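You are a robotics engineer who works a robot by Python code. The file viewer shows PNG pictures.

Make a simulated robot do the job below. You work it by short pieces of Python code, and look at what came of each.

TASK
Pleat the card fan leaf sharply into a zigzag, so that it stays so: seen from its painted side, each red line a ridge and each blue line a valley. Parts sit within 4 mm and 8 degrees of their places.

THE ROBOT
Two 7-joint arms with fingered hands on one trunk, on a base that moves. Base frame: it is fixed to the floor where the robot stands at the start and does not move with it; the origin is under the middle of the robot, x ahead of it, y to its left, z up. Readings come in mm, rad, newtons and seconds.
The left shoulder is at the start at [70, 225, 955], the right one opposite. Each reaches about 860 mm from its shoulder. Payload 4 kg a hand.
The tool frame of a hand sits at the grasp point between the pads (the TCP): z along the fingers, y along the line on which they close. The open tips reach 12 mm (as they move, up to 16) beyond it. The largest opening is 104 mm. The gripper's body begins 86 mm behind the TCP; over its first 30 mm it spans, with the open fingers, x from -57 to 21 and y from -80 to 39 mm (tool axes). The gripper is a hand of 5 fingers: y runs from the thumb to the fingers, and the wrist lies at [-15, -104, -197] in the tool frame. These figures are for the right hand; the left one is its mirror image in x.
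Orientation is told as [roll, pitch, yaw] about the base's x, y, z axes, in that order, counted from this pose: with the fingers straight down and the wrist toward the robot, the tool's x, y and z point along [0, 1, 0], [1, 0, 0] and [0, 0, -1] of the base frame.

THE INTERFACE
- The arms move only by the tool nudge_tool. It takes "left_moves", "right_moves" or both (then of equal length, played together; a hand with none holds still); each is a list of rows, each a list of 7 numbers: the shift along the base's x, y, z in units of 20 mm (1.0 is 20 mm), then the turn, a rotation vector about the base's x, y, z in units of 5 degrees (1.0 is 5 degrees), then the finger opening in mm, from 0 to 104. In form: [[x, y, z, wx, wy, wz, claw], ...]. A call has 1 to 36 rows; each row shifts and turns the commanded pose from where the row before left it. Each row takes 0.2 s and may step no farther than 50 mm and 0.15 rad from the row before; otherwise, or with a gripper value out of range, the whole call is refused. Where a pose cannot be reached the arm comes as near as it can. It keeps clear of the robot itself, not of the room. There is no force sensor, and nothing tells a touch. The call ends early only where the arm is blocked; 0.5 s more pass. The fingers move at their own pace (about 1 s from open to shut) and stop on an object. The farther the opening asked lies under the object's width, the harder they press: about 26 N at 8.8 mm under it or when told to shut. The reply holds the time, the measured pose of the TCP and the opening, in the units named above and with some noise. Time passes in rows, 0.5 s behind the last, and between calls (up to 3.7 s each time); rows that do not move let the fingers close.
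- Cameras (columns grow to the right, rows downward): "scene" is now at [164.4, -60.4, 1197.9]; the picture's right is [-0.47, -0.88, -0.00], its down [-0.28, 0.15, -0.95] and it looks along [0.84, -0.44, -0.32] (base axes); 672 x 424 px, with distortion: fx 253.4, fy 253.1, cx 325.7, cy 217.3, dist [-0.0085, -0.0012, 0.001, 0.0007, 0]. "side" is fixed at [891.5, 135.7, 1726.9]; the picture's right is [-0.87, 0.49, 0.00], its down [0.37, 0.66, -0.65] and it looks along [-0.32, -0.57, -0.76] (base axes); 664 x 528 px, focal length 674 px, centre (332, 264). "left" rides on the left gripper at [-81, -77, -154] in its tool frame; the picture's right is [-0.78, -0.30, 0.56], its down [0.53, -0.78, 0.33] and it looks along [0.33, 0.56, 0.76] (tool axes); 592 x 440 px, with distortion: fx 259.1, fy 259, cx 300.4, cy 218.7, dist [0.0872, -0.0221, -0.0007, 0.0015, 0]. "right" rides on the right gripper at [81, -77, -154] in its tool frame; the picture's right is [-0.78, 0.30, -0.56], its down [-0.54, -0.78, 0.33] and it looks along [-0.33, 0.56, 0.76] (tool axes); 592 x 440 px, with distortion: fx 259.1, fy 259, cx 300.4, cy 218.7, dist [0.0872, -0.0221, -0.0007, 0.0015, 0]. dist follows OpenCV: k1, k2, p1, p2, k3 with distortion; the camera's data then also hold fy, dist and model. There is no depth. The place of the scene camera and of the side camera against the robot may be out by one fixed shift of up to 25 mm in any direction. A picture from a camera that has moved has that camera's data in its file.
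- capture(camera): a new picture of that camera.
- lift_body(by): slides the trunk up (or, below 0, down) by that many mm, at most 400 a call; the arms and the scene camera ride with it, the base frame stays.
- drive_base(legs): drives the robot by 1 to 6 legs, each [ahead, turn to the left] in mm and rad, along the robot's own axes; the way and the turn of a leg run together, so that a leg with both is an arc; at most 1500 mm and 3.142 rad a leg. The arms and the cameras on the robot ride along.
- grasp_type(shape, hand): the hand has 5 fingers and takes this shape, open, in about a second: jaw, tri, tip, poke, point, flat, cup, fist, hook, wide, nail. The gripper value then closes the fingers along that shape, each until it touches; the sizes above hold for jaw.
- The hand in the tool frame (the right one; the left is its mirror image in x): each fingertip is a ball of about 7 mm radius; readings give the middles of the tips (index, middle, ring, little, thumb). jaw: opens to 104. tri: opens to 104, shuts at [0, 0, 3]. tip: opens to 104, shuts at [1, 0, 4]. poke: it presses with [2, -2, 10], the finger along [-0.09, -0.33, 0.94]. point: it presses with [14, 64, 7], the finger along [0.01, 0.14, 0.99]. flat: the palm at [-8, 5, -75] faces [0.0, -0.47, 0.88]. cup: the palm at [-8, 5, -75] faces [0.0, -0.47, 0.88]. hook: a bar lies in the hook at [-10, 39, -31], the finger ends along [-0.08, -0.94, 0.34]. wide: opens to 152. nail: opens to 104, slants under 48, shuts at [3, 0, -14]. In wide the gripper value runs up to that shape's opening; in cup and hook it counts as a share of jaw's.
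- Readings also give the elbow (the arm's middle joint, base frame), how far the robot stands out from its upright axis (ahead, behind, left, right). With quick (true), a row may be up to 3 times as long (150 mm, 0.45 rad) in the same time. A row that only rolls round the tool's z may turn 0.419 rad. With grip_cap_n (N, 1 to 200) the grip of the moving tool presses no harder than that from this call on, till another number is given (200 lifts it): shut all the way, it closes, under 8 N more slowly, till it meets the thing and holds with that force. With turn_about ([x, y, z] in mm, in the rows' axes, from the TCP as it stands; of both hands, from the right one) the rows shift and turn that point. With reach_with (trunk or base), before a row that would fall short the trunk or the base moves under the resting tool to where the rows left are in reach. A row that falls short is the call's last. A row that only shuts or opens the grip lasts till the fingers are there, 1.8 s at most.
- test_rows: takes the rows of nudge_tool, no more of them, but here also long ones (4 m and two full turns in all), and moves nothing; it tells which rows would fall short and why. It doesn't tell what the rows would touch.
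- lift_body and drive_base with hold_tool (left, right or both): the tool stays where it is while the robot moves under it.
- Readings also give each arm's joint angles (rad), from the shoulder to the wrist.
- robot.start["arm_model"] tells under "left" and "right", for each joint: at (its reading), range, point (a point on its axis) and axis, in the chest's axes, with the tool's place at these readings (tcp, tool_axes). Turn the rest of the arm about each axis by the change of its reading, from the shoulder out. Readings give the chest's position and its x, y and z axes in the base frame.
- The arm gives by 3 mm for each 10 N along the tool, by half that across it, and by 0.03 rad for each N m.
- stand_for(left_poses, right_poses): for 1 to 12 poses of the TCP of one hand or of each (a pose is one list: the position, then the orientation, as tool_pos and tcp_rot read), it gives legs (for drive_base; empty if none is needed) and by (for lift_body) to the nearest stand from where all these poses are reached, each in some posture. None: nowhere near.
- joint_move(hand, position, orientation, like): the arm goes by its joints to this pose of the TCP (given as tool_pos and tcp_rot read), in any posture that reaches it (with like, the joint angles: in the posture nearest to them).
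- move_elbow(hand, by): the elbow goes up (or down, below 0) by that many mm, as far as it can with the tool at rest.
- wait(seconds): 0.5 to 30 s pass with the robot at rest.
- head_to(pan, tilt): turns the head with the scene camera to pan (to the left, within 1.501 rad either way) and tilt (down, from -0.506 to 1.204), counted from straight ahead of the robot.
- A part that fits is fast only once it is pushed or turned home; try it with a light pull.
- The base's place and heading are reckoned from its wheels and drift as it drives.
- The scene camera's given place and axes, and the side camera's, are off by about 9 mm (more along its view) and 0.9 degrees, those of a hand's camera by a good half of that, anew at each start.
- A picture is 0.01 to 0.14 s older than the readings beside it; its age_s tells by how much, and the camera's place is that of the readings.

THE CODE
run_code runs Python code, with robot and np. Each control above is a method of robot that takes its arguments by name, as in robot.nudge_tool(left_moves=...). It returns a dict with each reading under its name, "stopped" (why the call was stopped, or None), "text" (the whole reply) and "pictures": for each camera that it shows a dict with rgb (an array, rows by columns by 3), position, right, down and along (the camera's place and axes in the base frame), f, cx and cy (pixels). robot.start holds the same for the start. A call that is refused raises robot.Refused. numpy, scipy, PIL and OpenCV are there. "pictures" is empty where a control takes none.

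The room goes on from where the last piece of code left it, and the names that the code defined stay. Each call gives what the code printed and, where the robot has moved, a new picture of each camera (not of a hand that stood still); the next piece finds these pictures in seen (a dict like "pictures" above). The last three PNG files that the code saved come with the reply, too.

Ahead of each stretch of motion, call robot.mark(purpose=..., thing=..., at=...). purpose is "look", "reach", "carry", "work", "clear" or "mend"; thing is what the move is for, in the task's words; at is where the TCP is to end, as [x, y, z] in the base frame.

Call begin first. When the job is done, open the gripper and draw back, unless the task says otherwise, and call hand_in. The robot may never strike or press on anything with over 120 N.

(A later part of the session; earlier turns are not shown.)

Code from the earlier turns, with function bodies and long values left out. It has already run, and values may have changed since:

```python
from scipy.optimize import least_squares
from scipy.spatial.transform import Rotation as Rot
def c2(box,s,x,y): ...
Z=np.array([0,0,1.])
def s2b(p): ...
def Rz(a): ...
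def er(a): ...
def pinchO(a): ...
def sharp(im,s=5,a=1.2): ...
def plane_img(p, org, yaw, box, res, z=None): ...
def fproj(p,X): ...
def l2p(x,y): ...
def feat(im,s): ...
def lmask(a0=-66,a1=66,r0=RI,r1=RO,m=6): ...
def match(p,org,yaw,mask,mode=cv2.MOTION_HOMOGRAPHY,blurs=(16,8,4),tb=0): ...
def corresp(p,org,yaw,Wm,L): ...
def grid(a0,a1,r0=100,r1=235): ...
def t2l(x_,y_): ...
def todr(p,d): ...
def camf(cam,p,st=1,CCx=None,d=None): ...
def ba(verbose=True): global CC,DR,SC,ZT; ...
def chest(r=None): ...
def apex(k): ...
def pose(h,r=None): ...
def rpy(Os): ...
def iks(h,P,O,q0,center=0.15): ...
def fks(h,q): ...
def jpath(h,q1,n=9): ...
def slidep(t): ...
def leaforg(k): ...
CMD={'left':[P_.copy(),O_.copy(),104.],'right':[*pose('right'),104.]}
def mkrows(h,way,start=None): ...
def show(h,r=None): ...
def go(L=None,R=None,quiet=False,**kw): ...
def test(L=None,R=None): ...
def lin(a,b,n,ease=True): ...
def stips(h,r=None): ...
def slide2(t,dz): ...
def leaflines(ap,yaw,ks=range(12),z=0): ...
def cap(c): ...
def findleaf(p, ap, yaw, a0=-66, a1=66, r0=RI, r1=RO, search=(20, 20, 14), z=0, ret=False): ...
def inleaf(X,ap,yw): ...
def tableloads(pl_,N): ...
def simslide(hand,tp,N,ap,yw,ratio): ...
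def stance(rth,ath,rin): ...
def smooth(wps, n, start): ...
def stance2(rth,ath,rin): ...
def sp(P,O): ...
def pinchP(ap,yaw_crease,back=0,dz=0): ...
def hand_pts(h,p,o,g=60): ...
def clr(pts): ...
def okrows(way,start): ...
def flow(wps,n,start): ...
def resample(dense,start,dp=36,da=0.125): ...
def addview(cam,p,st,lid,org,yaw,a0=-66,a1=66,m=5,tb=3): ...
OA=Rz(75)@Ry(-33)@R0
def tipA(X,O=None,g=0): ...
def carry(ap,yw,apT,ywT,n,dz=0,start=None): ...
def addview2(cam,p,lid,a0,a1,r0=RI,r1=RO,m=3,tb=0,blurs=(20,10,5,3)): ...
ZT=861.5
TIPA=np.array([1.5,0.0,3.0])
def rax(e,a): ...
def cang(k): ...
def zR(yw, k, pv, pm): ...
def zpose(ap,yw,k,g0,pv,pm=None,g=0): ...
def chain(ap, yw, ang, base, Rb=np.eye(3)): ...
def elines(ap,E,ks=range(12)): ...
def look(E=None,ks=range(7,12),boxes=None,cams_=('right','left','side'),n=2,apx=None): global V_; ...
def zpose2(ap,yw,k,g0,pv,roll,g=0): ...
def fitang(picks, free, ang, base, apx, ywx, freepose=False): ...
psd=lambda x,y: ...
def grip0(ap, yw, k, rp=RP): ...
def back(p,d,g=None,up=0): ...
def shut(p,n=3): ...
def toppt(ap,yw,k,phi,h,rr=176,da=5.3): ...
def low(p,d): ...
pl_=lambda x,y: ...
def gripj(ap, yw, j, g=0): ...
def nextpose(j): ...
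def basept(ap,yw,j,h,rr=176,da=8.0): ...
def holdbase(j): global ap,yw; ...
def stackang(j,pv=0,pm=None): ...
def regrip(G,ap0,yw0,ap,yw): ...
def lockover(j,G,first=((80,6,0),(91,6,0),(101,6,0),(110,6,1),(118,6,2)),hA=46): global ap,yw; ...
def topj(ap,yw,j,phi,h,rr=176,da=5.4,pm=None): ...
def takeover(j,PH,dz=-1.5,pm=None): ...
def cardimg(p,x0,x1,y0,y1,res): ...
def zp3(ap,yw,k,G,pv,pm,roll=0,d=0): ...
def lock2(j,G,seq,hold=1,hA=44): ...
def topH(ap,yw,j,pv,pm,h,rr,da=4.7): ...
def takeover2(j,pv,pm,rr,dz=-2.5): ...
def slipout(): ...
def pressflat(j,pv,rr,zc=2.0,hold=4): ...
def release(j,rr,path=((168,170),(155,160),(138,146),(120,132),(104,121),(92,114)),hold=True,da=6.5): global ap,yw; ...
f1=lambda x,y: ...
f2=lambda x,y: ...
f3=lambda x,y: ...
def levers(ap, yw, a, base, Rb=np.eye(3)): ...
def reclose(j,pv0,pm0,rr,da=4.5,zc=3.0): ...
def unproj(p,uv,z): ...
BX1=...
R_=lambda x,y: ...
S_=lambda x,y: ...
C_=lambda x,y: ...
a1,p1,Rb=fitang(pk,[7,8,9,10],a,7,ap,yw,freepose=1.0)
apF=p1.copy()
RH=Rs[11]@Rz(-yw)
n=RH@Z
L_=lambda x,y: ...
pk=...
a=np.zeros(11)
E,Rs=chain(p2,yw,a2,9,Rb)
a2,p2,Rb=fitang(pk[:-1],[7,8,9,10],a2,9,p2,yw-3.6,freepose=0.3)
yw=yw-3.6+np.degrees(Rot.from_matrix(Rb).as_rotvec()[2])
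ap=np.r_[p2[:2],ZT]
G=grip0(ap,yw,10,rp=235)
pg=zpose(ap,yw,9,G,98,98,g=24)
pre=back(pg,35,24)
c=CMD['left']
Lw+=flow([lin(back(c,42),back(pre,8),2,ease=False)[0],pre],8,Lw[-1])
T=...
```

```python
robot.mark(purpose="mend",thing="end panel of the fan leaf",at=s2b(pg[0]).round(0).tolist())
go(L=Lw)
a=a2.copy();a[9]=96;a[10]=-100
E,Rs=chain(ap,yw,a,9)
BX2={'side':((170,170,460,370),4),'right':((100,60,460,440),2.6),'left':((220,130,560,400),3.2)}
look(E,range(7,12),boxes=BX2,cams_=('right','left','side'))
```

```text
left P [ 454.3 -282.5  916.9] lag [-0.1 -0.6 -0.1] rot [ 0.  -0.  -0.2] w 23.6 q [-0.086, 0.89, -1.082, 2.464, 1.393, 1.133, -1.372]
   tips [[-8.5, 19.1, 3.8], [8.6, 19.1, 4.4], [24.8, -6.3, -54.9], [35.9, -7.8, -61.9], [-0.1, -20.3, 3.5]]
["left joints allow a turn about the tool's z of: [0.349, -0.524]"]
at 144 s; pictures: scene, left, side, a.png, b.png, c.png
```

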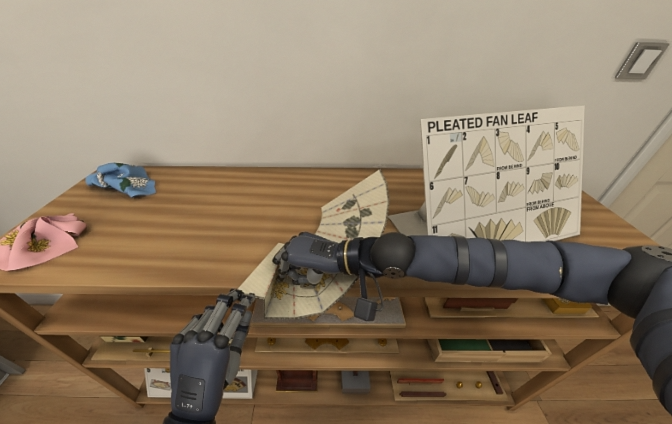

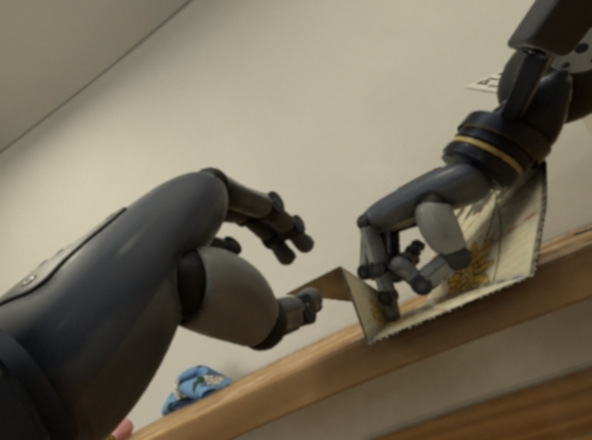

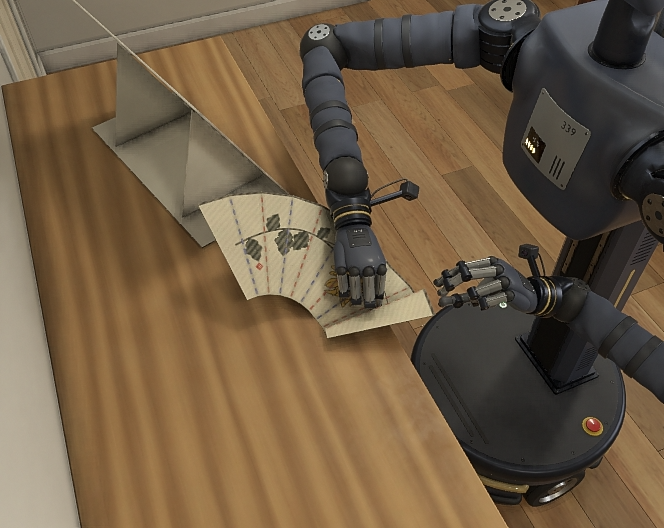

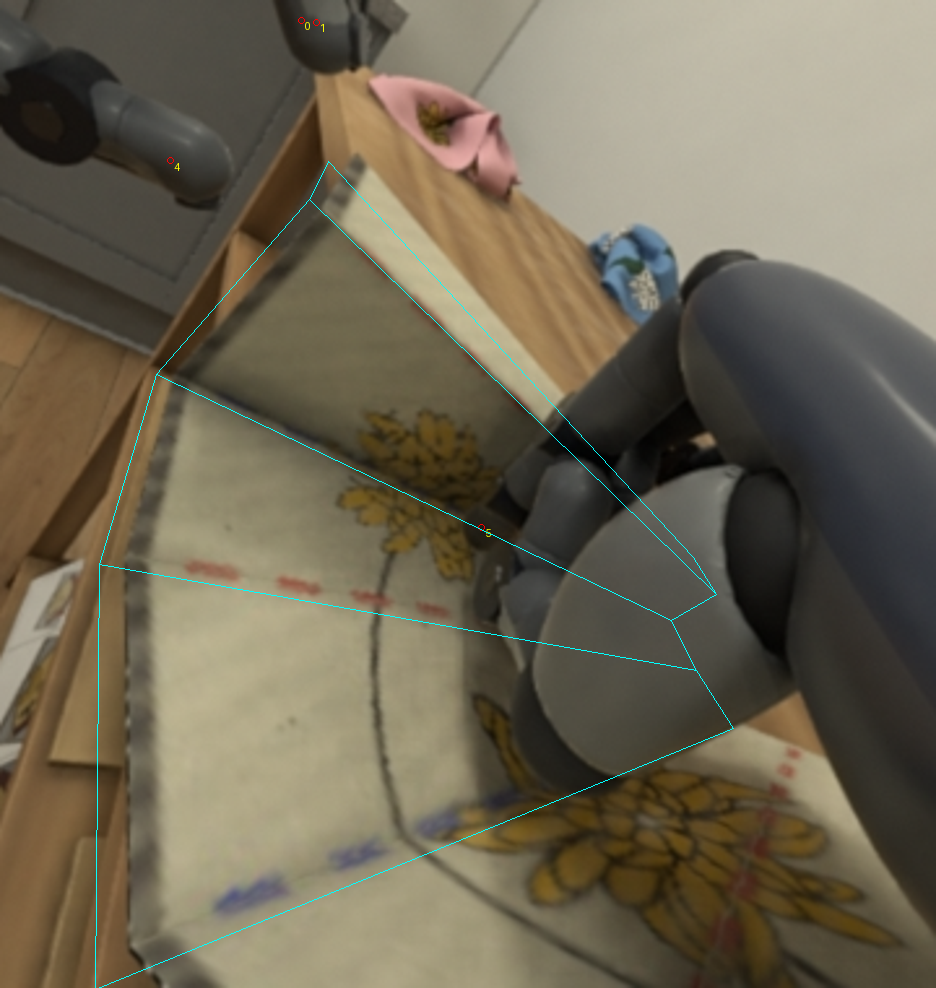

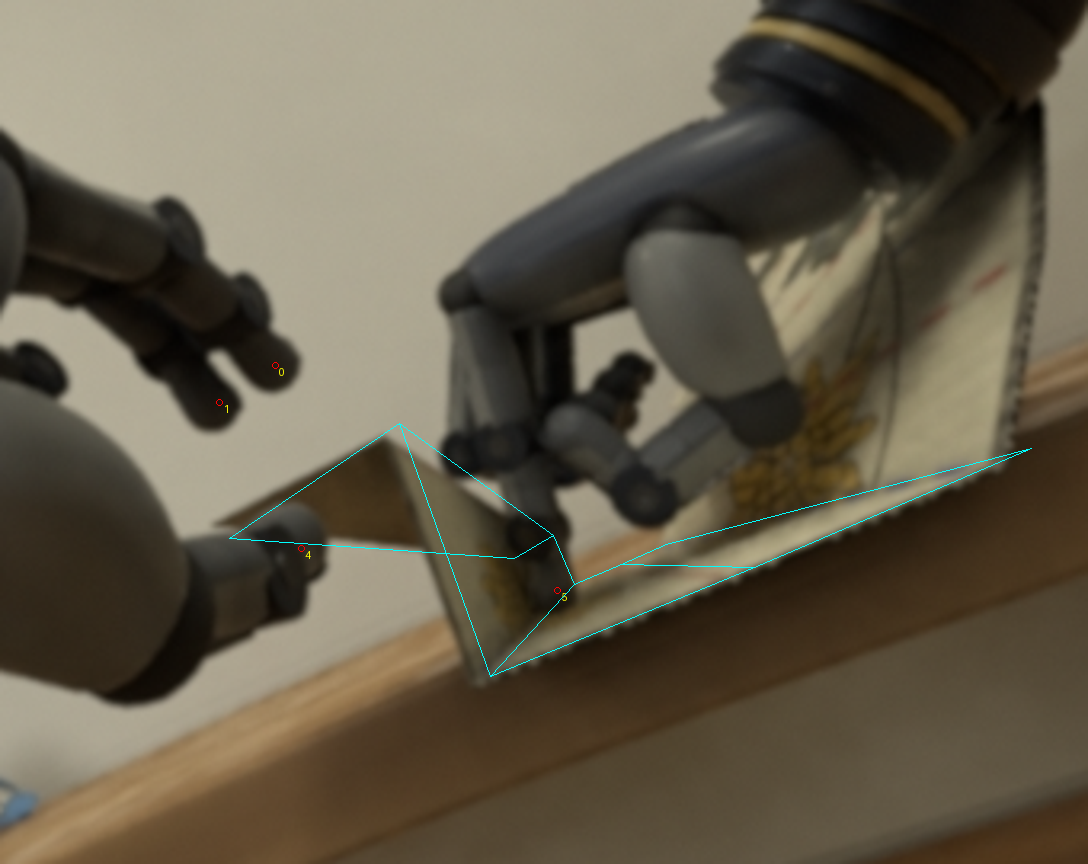

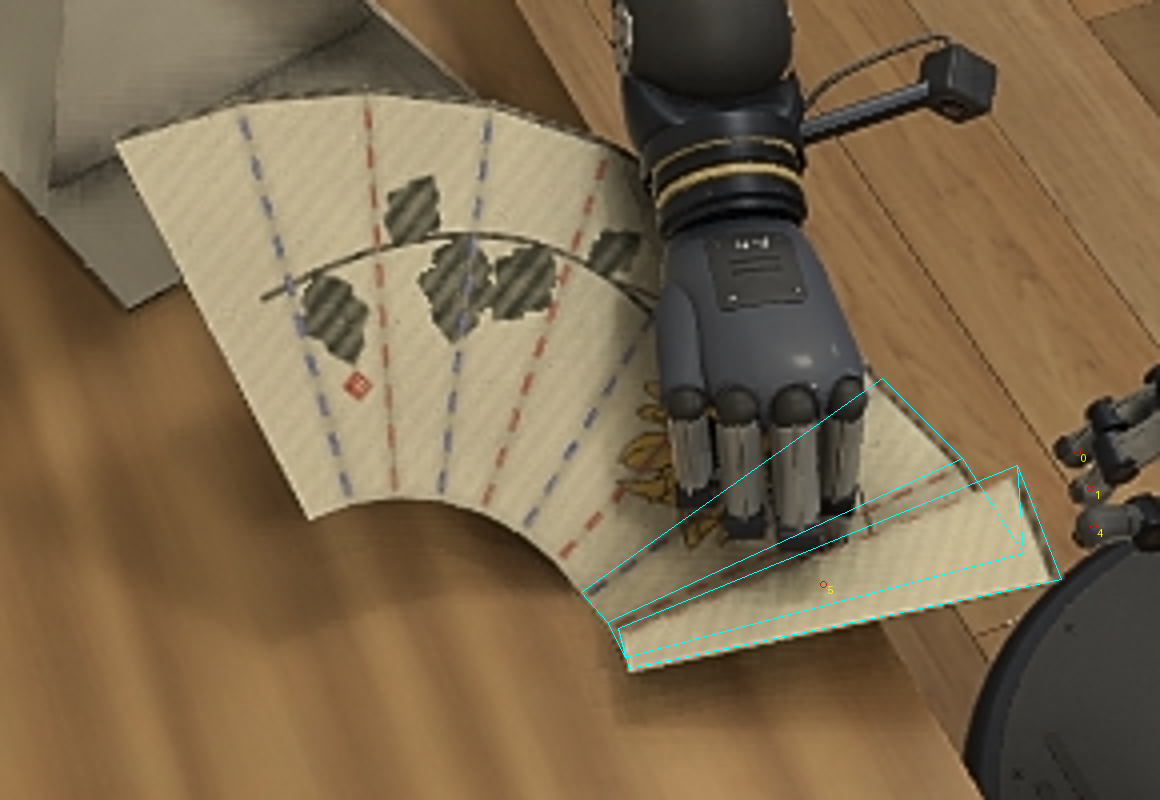

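```python
R_=lambda x,y:c2(*BX2['right'],x,y);S_=lambda x,y:c2(*BX2['side'],x,y);L_=lambda x,y:c2(*BX2['left'],x,y)
pk=[(V_['right'],9,250,R_(170,373)),(V_['right'],8,250,R_(123,561)),(V_['right'],7,250,R_(129,949)),(V_['right'],11,250,R_(355,153)),(V_['right'],10,250,R_(329,203)),
(V_['side'],10,250,S_(1014,472)),(V_['side'],11,250,S_(1059,581)),(V_['side'],11,85,S_(629,673)),(V_['side'],0,250,S_(115,137)),(V_['side'],0,85,S_(310,520)),
(V_['left'],9,250,L_(477,684)),(V_['left'],10,250,L_(386,436)),(V_['left'],11,250,L_(216,523)),(V_['left'],7,250,L_(1014,460))]
a2,p2,Rb=fitang(pk,[7,8,9,10],a2,9,ap,yw,freepose=0.3)
E,Rs=chain(p2,yw,a2,9,Rb)
RH=Rs[11]@Rz(-yw);G0=grip0(p2,yw,10,rp=235);pg=(p2+RH@(G0[0]-p2),RH@G0[1],24)
print(pg[0],pg[1].round(2),CMD['left'][1].round(2));print((pg[0]-CMD['left'][0])@CMD['left'][1])
print(inleaf(stips('right'),p2,yw)[0])
```

```text
angles [ 38.8   2.4  94.  -92.8   3.    2.8  -1.8   1.1   0.2  -0.1] res [ 0.9 -0.  -1.  -0.7 -0.   0.6  0.1 -0.7 -2.1  0.3  0.1  1.  -0.8  0.6
 -1.5  1.  -0.6 -2.7 -0.7  0.8  0.2 -0.6  0.5 -0.6 -0.3  0.5 -2.3  0.2]
[ 492.02635841 -282.59296218  910.50410207] [[ 0.2   0.21  0.96]
 [ 0.98 -0.06 -0.19]
 [ 0.02  0.98 -0.22]] [[ 0.18  0.21  0.96]
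 [ 0.98 -0.02 -0.18]
 [-0.02  0.98 -0.21]]
[ 6.18099951  1.38411762 37.75124431]
[171.10744349 -38.74216472   6.43961074]
at 144 s; pictures: none, as the robot has not moved
```

```python
Lw=[back(pg,26,22),back(pg,12,20),back(pg,2,17),(pg[0],pg[1],6)]+shut(pg,3)
go(L=Lw)
print(inleaf(stips('left'),p2,yw).round(1))
look(E,range(7,12),boxes=BX2,cams_=('right','left','side'),apx=p2)
```

```text
left P [ 492.4 -282.2  910. ] lag [ 0.4  0.4 -0.5] rot [-0.1  0.1 -0. ] w 5.1 q [0.017, 0.894, -1.042, 2.403, 1.511, 1.07, -1.358]
   tips [[-4.5, 4.9, 2.8], [14.1, 5.1, 2.3], [25.3, -7.4, -62.9], [35.5, -6.8, -68.7], [1.9, -5.5, 1.3]]
["left joints allow a turn about the tool's z of: [0.873, -1.047]"]
[[228.5 -46.   54.4]
 [229.2 -50.7  55. ]
 [296.2 -52.1  57.2]
 [302.7 -53.9  59.2]
 [232.1 -47.7  44.7]]
at 147 s; pictures: scene, left, side, a.png, b.png, c.png
```

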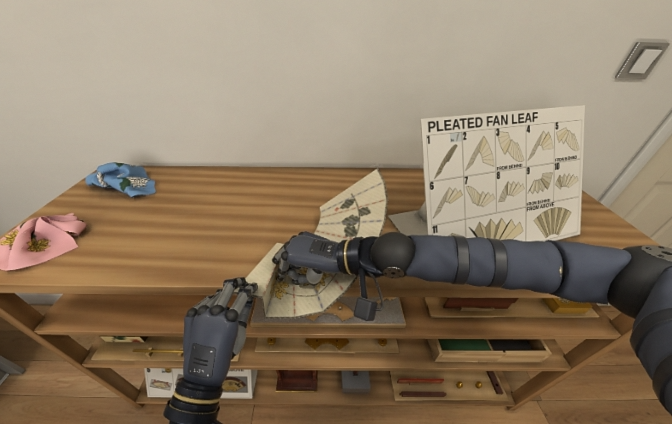

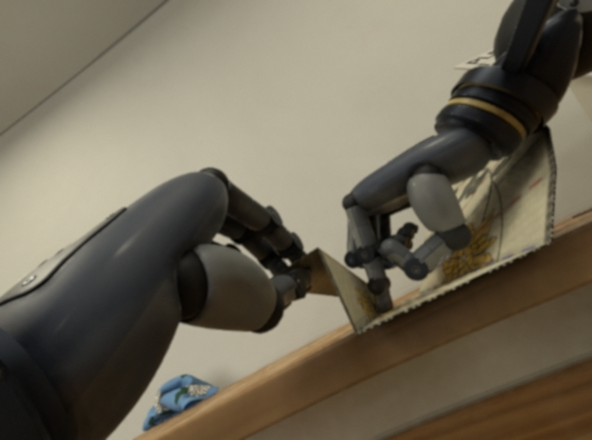

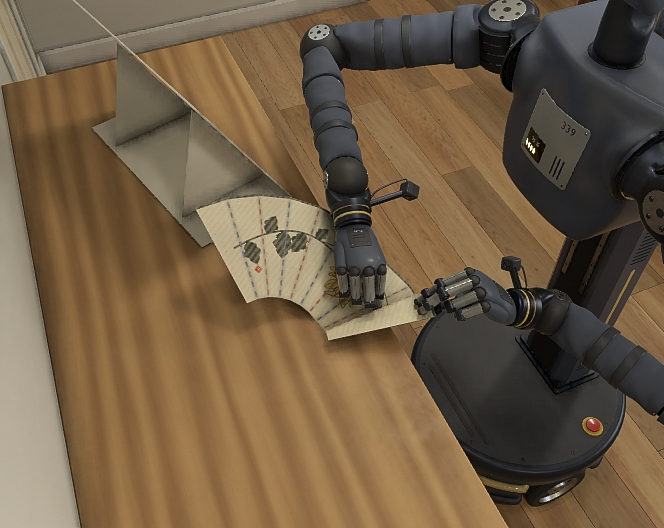

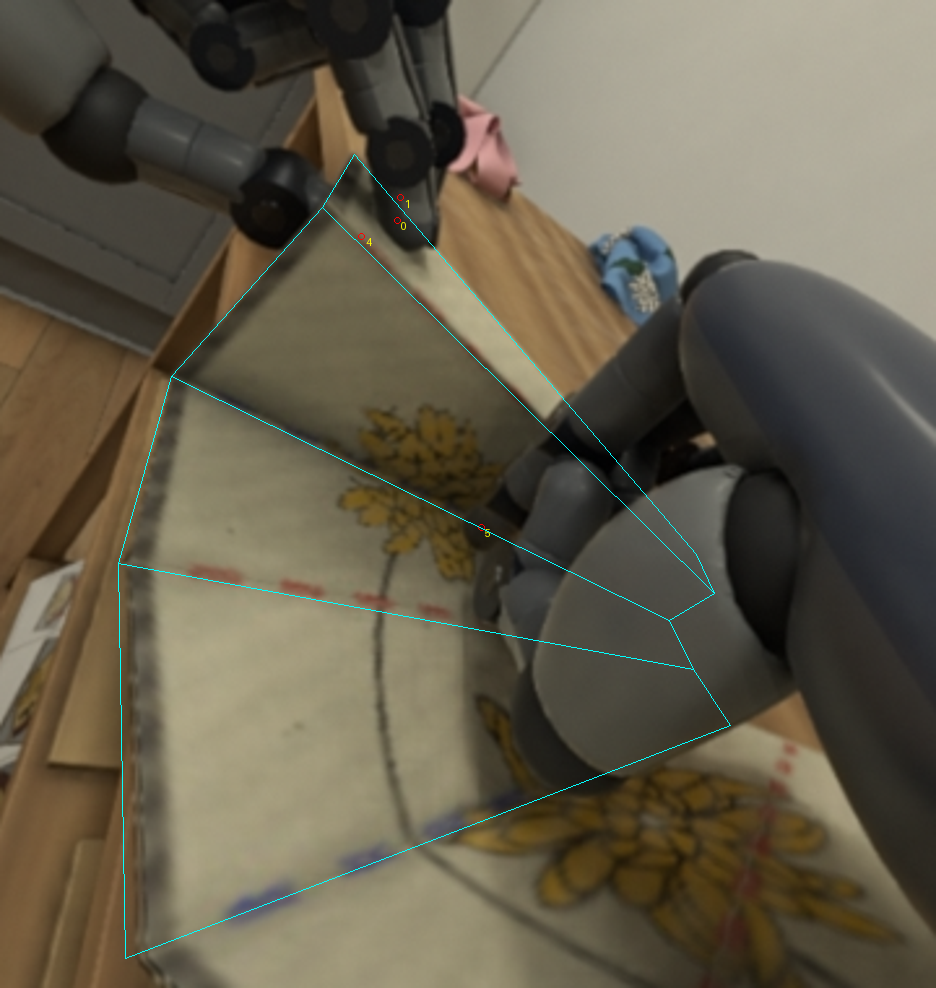

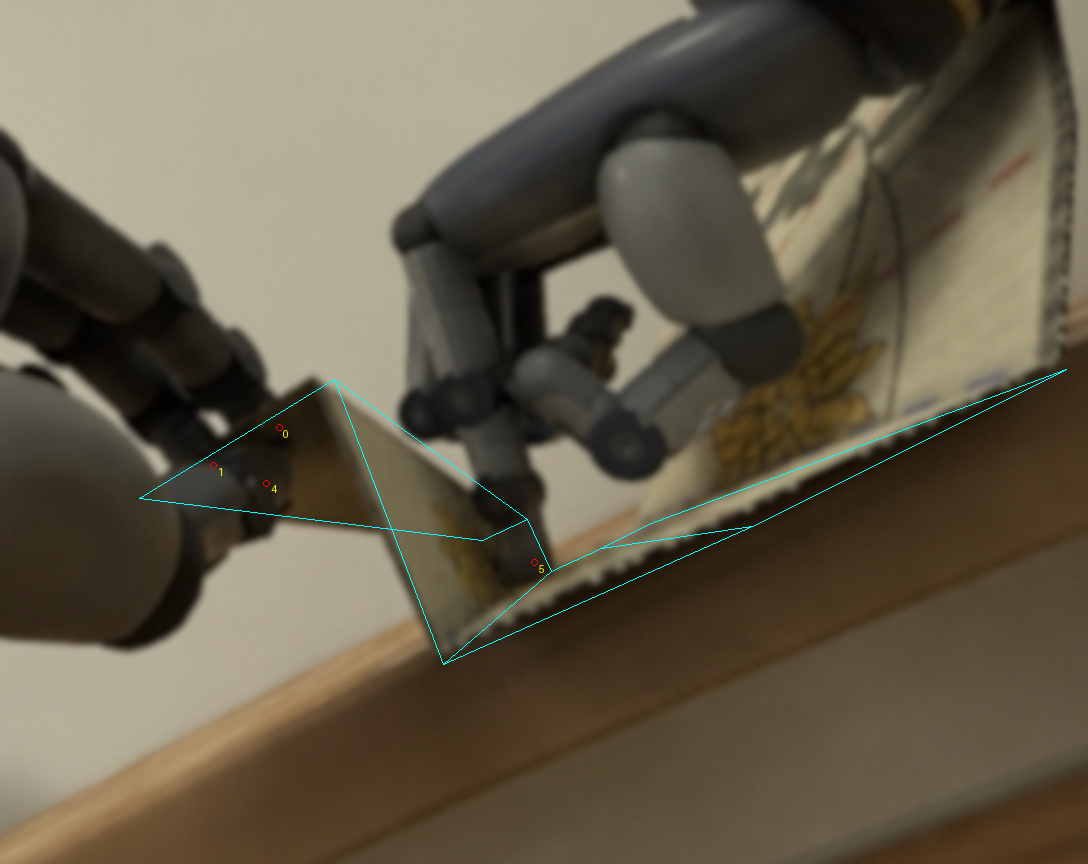

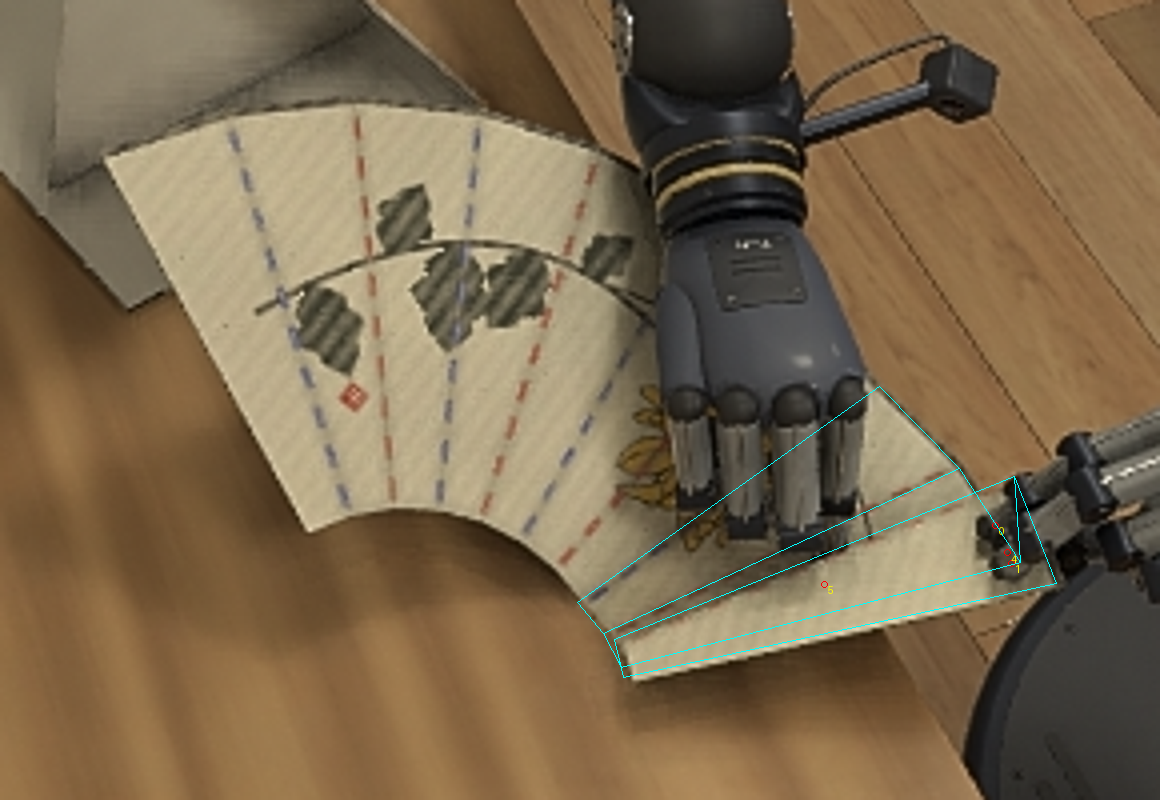

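```python
apC=np.r_[p2[:2]+[1.5,1],ZT];ywC=yw
apT,ywT=nextpose(0);apT=apT+[3,-10,0]
G=grip0(apT,ywT,10,rp=235)
pT=zp3(apT,ywT,9,G,100,100,2,1)
c=CMD['left'];N=10
Lw=[c,c]+lin(c,pT,N)
ts=[0,0]+[np.linalg.norm(w[0]-c[0])/np.linalg.norm(pT[0]-c[0]) for w in Lw[2:]]
x0=CMD['right'][0]+OA@TIPA;r0,an0,_=inleaf(x0,apC,ywC)[0]
hs=[9,20,32,43,48,50,50,50,49,48,46,44];das=[1.0,2.8,4.4,5.2,5.2,5,4.8,4.6,4.5,4.5,4.5,4.5]
Rw=[]
for t,h,da in zip(ts,hs,das):
    A_=apC+(apT-apC)*t;y_=ywC+(ywT-ywC)*t
    Rw.append(tipA(A_+(r0+(182-r0)*t)*er(y_+an0+da)+Z*h,g=104))
print(an0,[ (w[0]+OA@TIPA).round(0).tolist() for w in Rw])
robot.mark(purpose="mend",thing="fan leaf",at=s2b(pT[0]).round(0).tolist())
go(L=Lw,R=Rw)
ap,yw=apT.copy(),ywT
a=np.zeros(11);a[7]=32;a[8]=-64;a[9]=130;a[10]=-100
E,Rs=chain(ap,yw,a,11,zR(yw,9,100,100))
BX3={'side':((230,200,520,400),4),'right':((100,60,460,440),2.6),'left':((220,130,560,400),3.2)}
look(E,range(0,12),boxes=BX3,cams_=('right','left','side'))
```

```text
-37.70905566898675 [[550.0, -324.0, 870.0], [550.0, -330.0, 882.0], [551.0, -329.0, 894.0], [551.0, -323.0, 904.0], [552.0, -313.0, 910.0], [553.0, -302.0, 912.0], [554.0, -290.0, 912.0], [555.0, -278.0, 912.0], [557.0, -267.0, 910.0], [558.0, -258.0, 910.0], [559.0, -250.0, 908.0], [559.0, -244.0, 906.0]]
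left P [ 503.9 -201.5  910.5] lag [-1.2  0.8  1.9] rot [-0.1 -0.  -0.2] w 4.5 q [-0.065, 1.016, -0.927, 2.388, 1.539, 1.248, -1.227]
   tips [[-2.9, 4.7, 3.6], [11.8, 5.2, 1.6], [25.1, -4.2, -64.4], [37.1, -4.4, -70.1], [2.1, -6.1, 1.5]]
right P [ 558.8 -245.7  908.6] lag [-1.4  0.3  0.6] rot [0.1 0.1 0. ] w 0.0 q [1.36, 0.401, -1.543, 1.836, 1.056, -0.365, 0.335]
   tips [[2.4, -0.2, 2.4], [-8.9, -4.0, -46.4], [-24.0, -7.1, -54.7], [-37.3, -8.5, -61.3], [5.8, -3.3, -41.0]]
["left joints allow a turn about the tool's z of: [1.222, -1.571]", "right joints allow a turn about the tool's z of: [1.92, 0.0]"]
at 150 s; pictures: scene, right, left, side, a.png, b.png, c.png
```

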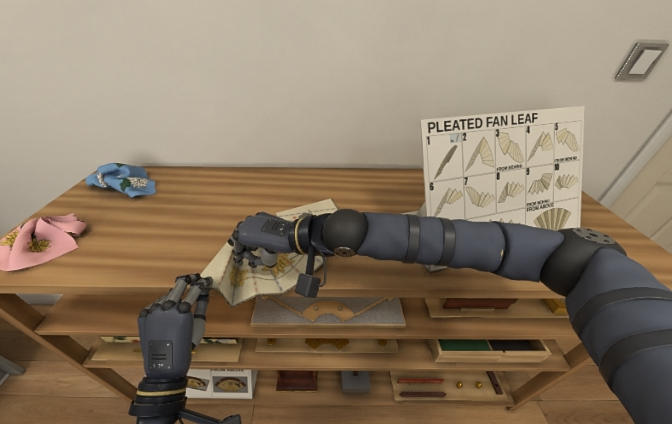

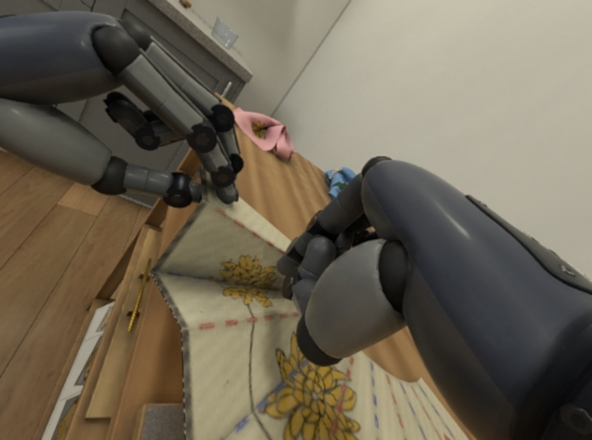

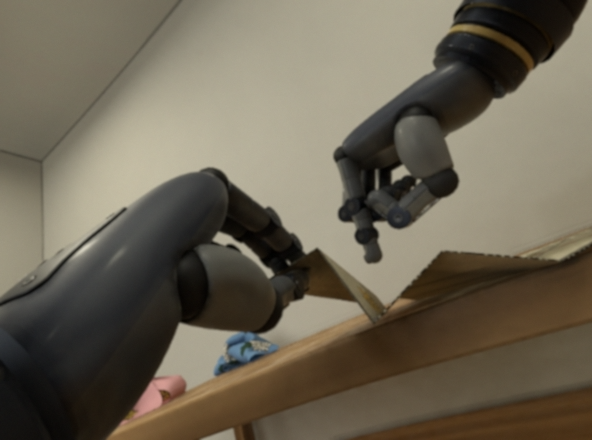

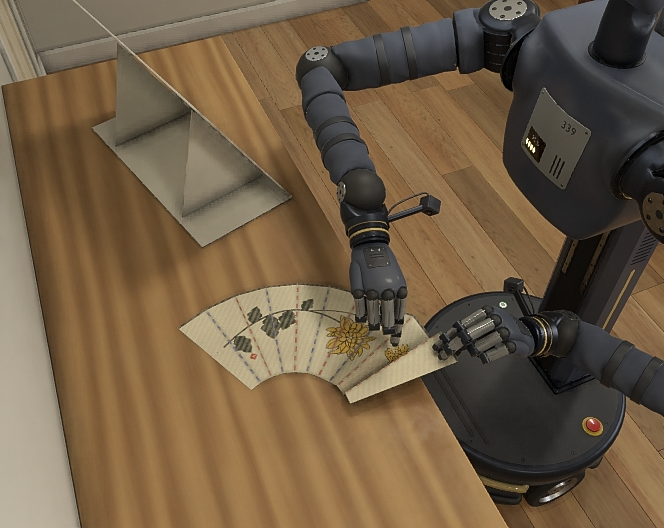

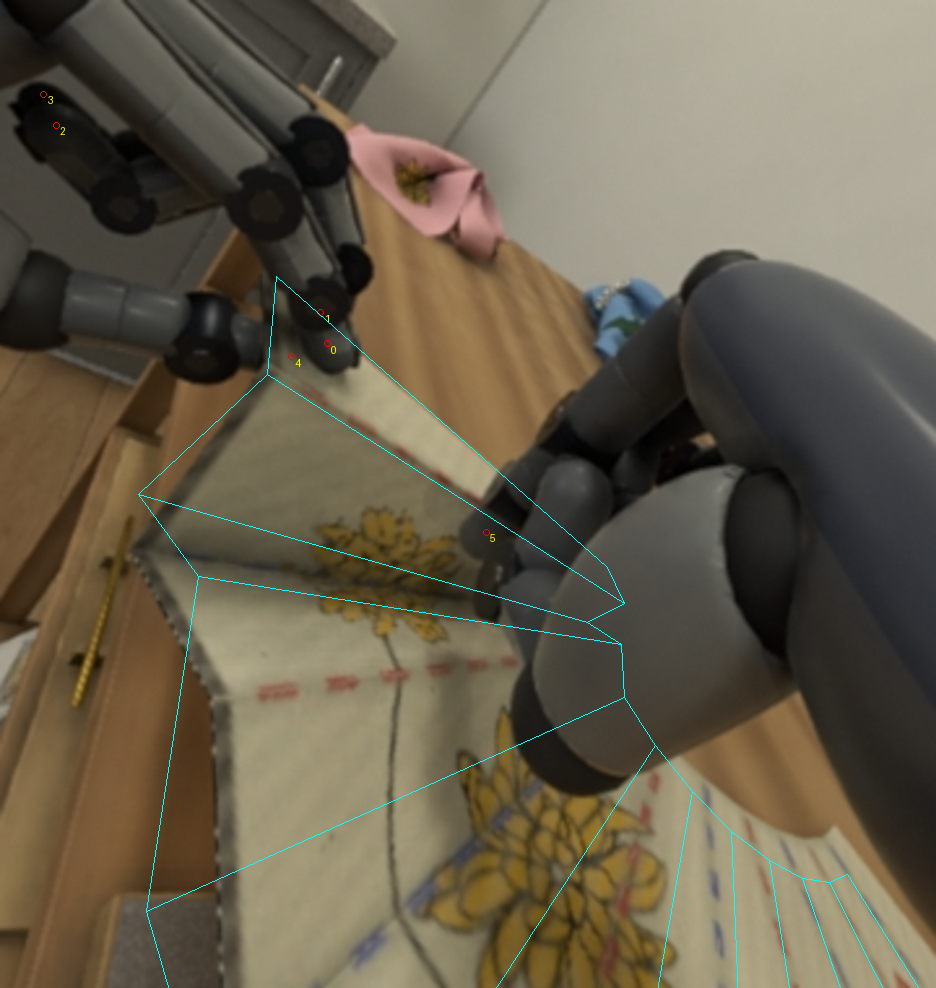

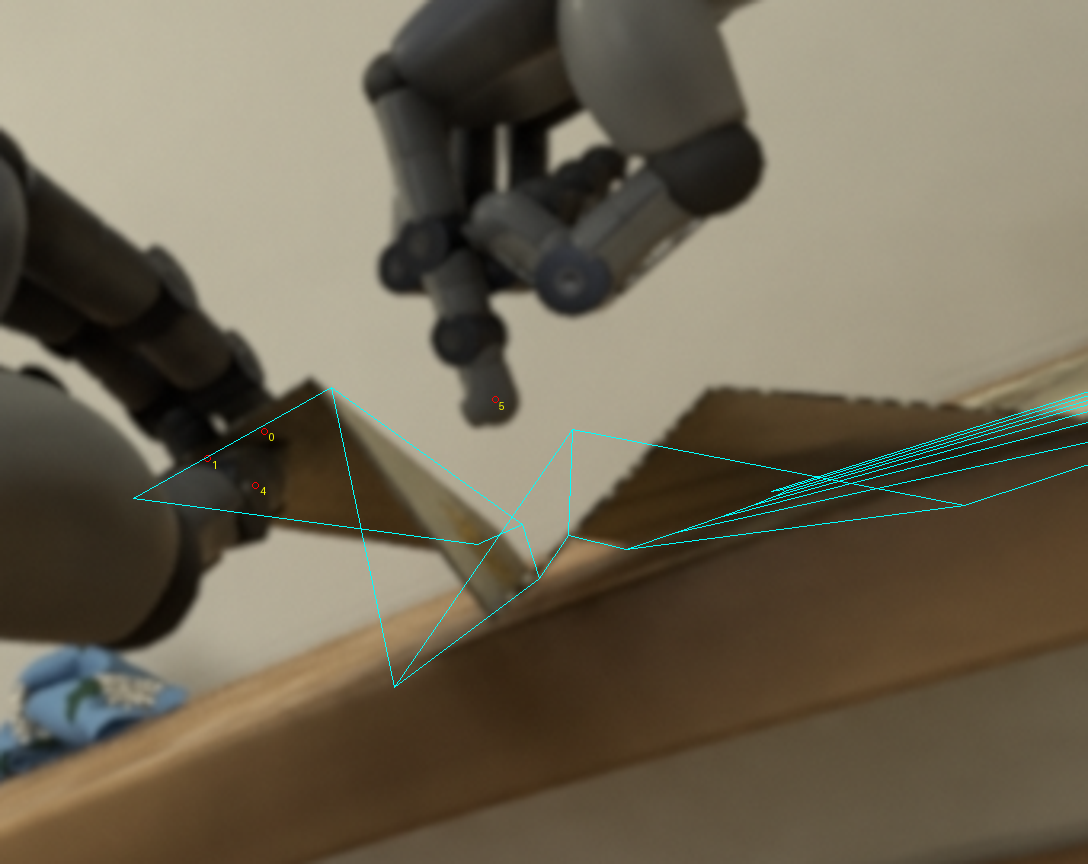

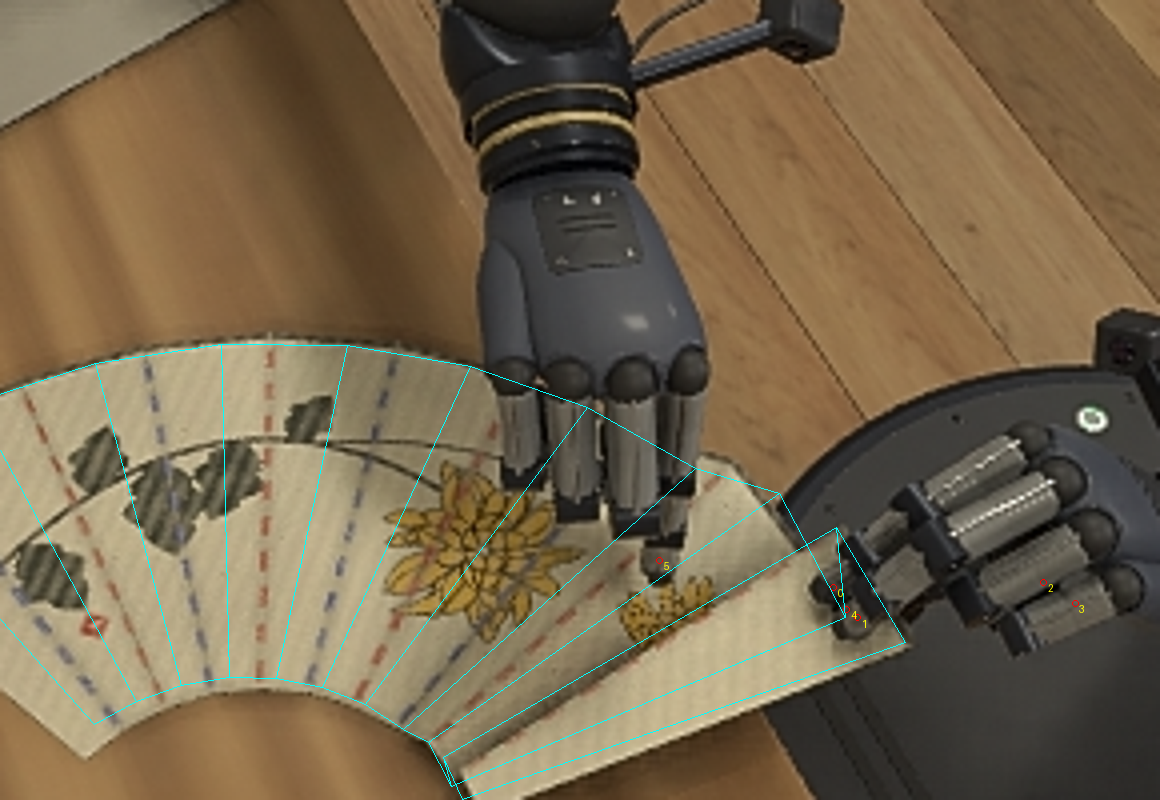

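```python
R_=lambda x,y:c2(*BX3['right'],x,y);S_=lambda x,y:c2(*BX3['side'],x,y);L_=lambda x,y:c2(*BX3['left'],x,y)
apR,ywR=findleaf(V_['side'],ap,yw+3,6,66,search=(10,10,6))
pk=[(V_['right'],9,250,R_(131,554)),(V_['right'],8,250,R_(212,702)),(V_['right'],10,250,R_(266,370)),
(V_['side'],10,250,S_(840,535)),(V_['side'],11,250,S_(910,652)),(V_['side'],8,250,S_(727,458)),
(V_['left'],9,250,L_(489,618)),(V_['left'],10,250,L_(312,378)),(V_['left'],8,250,L_(710,388))]
a=np.zeros(11);a[7]=30;a[8]=-60;a[9]=100;a[10]=-80
a2,p2,Rb=fitang(pk,[7,8,9,10],a,7,apR,ywR,freepose=1.0)
E,Rs=chain(p2,ywR,a2,7,Rb)
print(p2,[ (k,inleaf(p2+250*E[k],apR,yw)[0].round(1).tolist()) for k in range(6,12)])
print(inleaf(stips('right'),apR,yw)[0].round(1),inleaf(stips('left'),apR,yw).round(1))
E0,_=chain(ap,yw,stackang(0,100,100),9);print([ (k,inleaf(ap+250*E0[k],apR,yw)[0].round(1).tolist()) for k in range(8,12)])
```

```text
leaf [ 732.3  -200.95 -130.3 ] inl 0.89
angles [ 25.2 -46.5  97.8 -92.8   3.2   0.2  -0.   -0.1   0.2  -0.7] res [-0.3 -2.   0.3 -0.6  0.6 -4.5  0.6 -2.4  0.8  0.6  1.8  0.1  2.9  0.8
  0.9  0.2  2.9 -0. ]
[ 735.53912796 -200.71540677  861.4838151 ] [(6, [247.5, -0.6, 1.2]), (7, [247.1, -12.7, 1.2]), (8, [245.8, -23.7, 23.4]), (9, [246.7, -35.0, 3.6]), (10, [240.9, -38.1, 53.8]), (11, [244.0, -49.8, 37.1])]
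[180.7 -30.2  45. ] [[224.  -43.2  53. ]
 [225.8 -46.9  53.1]
 [292.8 -49.2  56.7]
 [299.5 -51.5  57. ]
 [228.1 -44.3  42.6]]
[(8, [246.9, -27.6, 0.0]), (9, [244.8, -39.8, 0.0]), (10, [239.9, -37.6, 51.2]), (11, [238.1, -50.2, 50.3])]
at 150 s; pictures: none, as the robot has not moved
```

```python
look(E,range(0,12),boxes={'side':((300,280,480,420),7),'right':((120,130,340,400),4),'left':((260,210,600,350),4)},cams_=('right','left','side'),apx=p2,n=4)
```

```text
at 150 s; pictures: a.png, b.png, c.png
```

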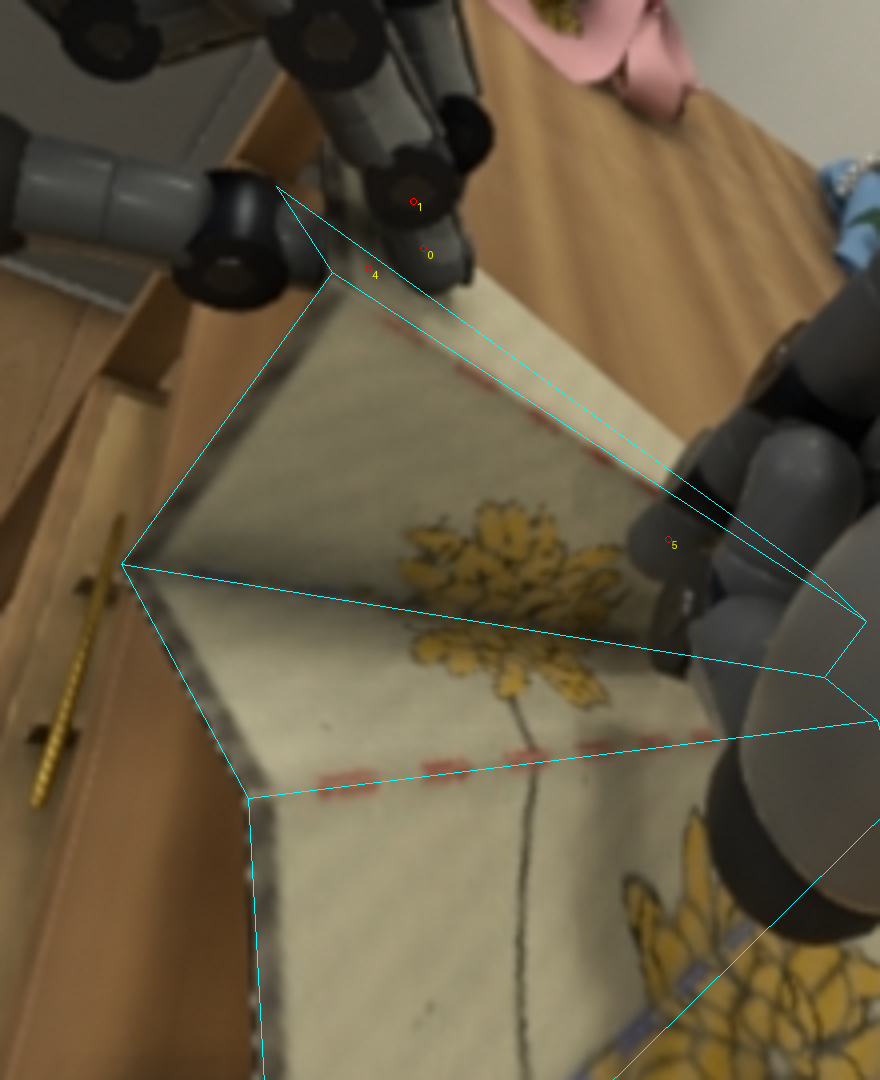

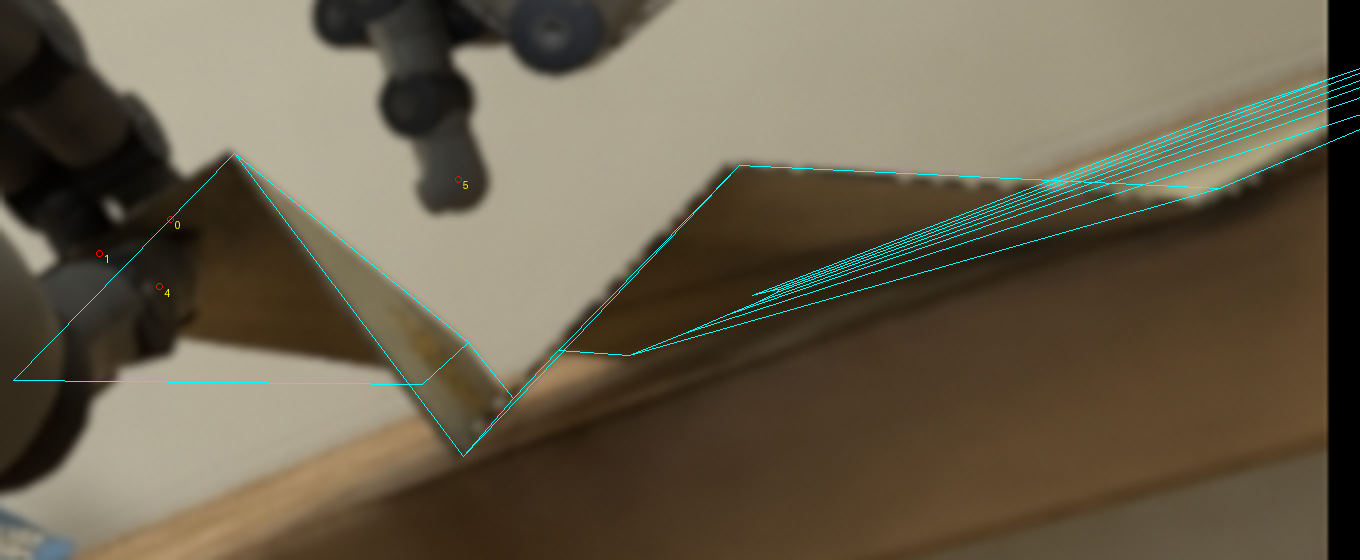

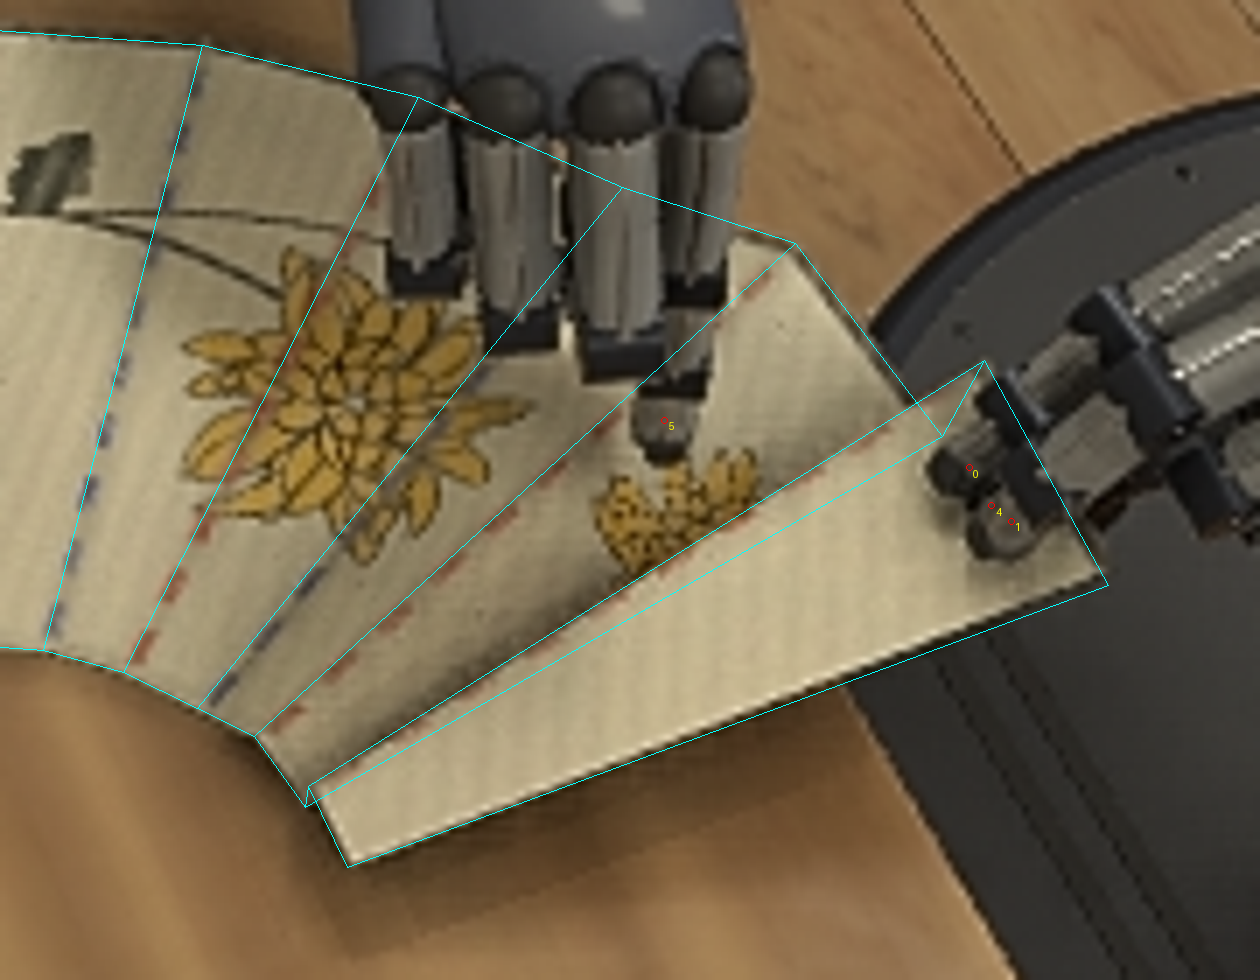

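```python
bR=((120,130,340,400),4);bL=((260,210,600,350),4)
def linedist(cam,p,e,uv):
    A,B=fproj(cam,s2b([p+110*e,p+235*e]));d=(B-A)/np.linalg.norm(B-A);w=np.array(uv)-A;return d[0]*w[1]-d[1]*w[0]
def f(x):
    a=a2.copy();a[10]=x[0];E,_=chain(p2,ywR,a,7,Rb)
    return [linedist(V_['right'],p2,E[11],c2(*bR,477,265)),linedist(V_['right'],p2,E[11],c2(*bR,686,443)),linedist(V_['left'],p2,E[11],c2(*bL,180,337)),linedist(V_['left'],p2,E[11],c2(*bL,385,368))]
s=least_squares(f,[-80]);print(s.x,s.fun)
a2[10]=s.x[0];E,Rs=chain(p2,ywR,a2,7,Rb)
ap=np.array([734.5,-200.8,ZT]);yw=np.degrees(np.arctan2(E[9][1],E[9][0]))-cang(9);print(yw)
RH=Rs[11]@Rz(-yw)
s=least_squares(lambda x:Rot.from_matrix(zR(yw,9,*x)@RH.T).as_rotvec()*57.3,[76,80]);print(s.x,s.fun)
pv0,pm0=s.x
Rz_=zR(yw,9,pv0,pm0);c=CMD['left']
G=(ap+Rz_.T@(c[0]-ap),Rz_.T@c[1]);Gs=grip0(ap,yw,10,rp=235)
print(inleaf(G[0],ap,yw),inleaf(Gs[0],ap,yw),np.degrees(Rot.from_matrix(Gs[1].T@G[1]).as_rotvec()))
```

```text
[-78.69006586] [-0.12280527 -0.20128694  0.44827641 -0.3646159 ]
-129.04915971497007
[76.26955472 79.63326746] [ 0.12107557 -0.76871135  0.19013665]
[[234.24369644 -59.5786262    1.44464947]] [[238.  -59.9  -0.5]] [ 0.69115504 -1.89069757  2.22812562]
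at 150 s; pictures: none, as the robot has not moved
```

```python
j=0
xb=basept(ap,yw,0,0,rr=178,da=8.3);x0=CMD['right'][0]+OA@TIPA
Rw=[tipA(np.r_[(xb[:2]*w+x0[:2]*(1-w)),ZT+h],g=104) for w,h in ((0.55,33),(0.85,21),(0.92,13),(1,7),(1,3.5),(1,1.5))]
c=CMD['left']
Lw=[c]*4+[zp3(ap,yw,9,G,78,81,0,1),zp3(ap,yw,9,G,81,83,1,2)]+[zp3(ap,yw,9,G,*a) for a in ((90,91,2,3),(100,100,3,3.5),(109,109,3,4))]
robot.mark(purpose="work",thing="pleat 1 of the fan leaf",at=s2b(Lw[-1][0]).round(0).tolist())
go(L=Lw,R=Rw)
a=stackang(0,109,109);a[7]=20
E,Rs=chain(ap,yw,a,9)
BX4={'side':((280,250,480,420),6),'right':((100,60,400,400),3),'left':((230,150,560,380),3.6)}
look(E,range(6,12),boxes=BX4,cams_=('right','left','side'))
```

```text
left P [ 507.  -230.7  907.1] lag [ 0.1 -1.1  2.2] rot [0.  0.  0.2] w 1.7 q [-0.038, 0.792, -0.963, 2.358, 1.522, 1.271, -1.471]
   tips [[-10.8, 3.8, 3.1], [5.9, 6.4, 1.5], [25.1, -4.2, -64.4], [37.1, -4.4, -70.1], [1.6, -3.9, 1.1]]
right P [ 564.3 -255.5  868.5] lag [-1.3  0.   3. ] rot [ 0.3 -0.1 -0.3] w 0.0 q [1.299, 0.419, -1.59, 1.799, 1.04, -0.284, 0.274]
   tips [[1.4, 2.8, 2.7], [-8.9, -4.0, -46.4], [-24.0, -7.1, -54.7], [-37.3, -8.5, -61.3], [5.8, -3.3, -41.0]]
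["left joints allow a turn about the tool's z of: [0.873, -2.094]", "right joints allow a turn about the tool's z of: [1.92, 0.0]"]
at 152 s; pictures: scene, right, left, side, a.png, b.png, c.png
```

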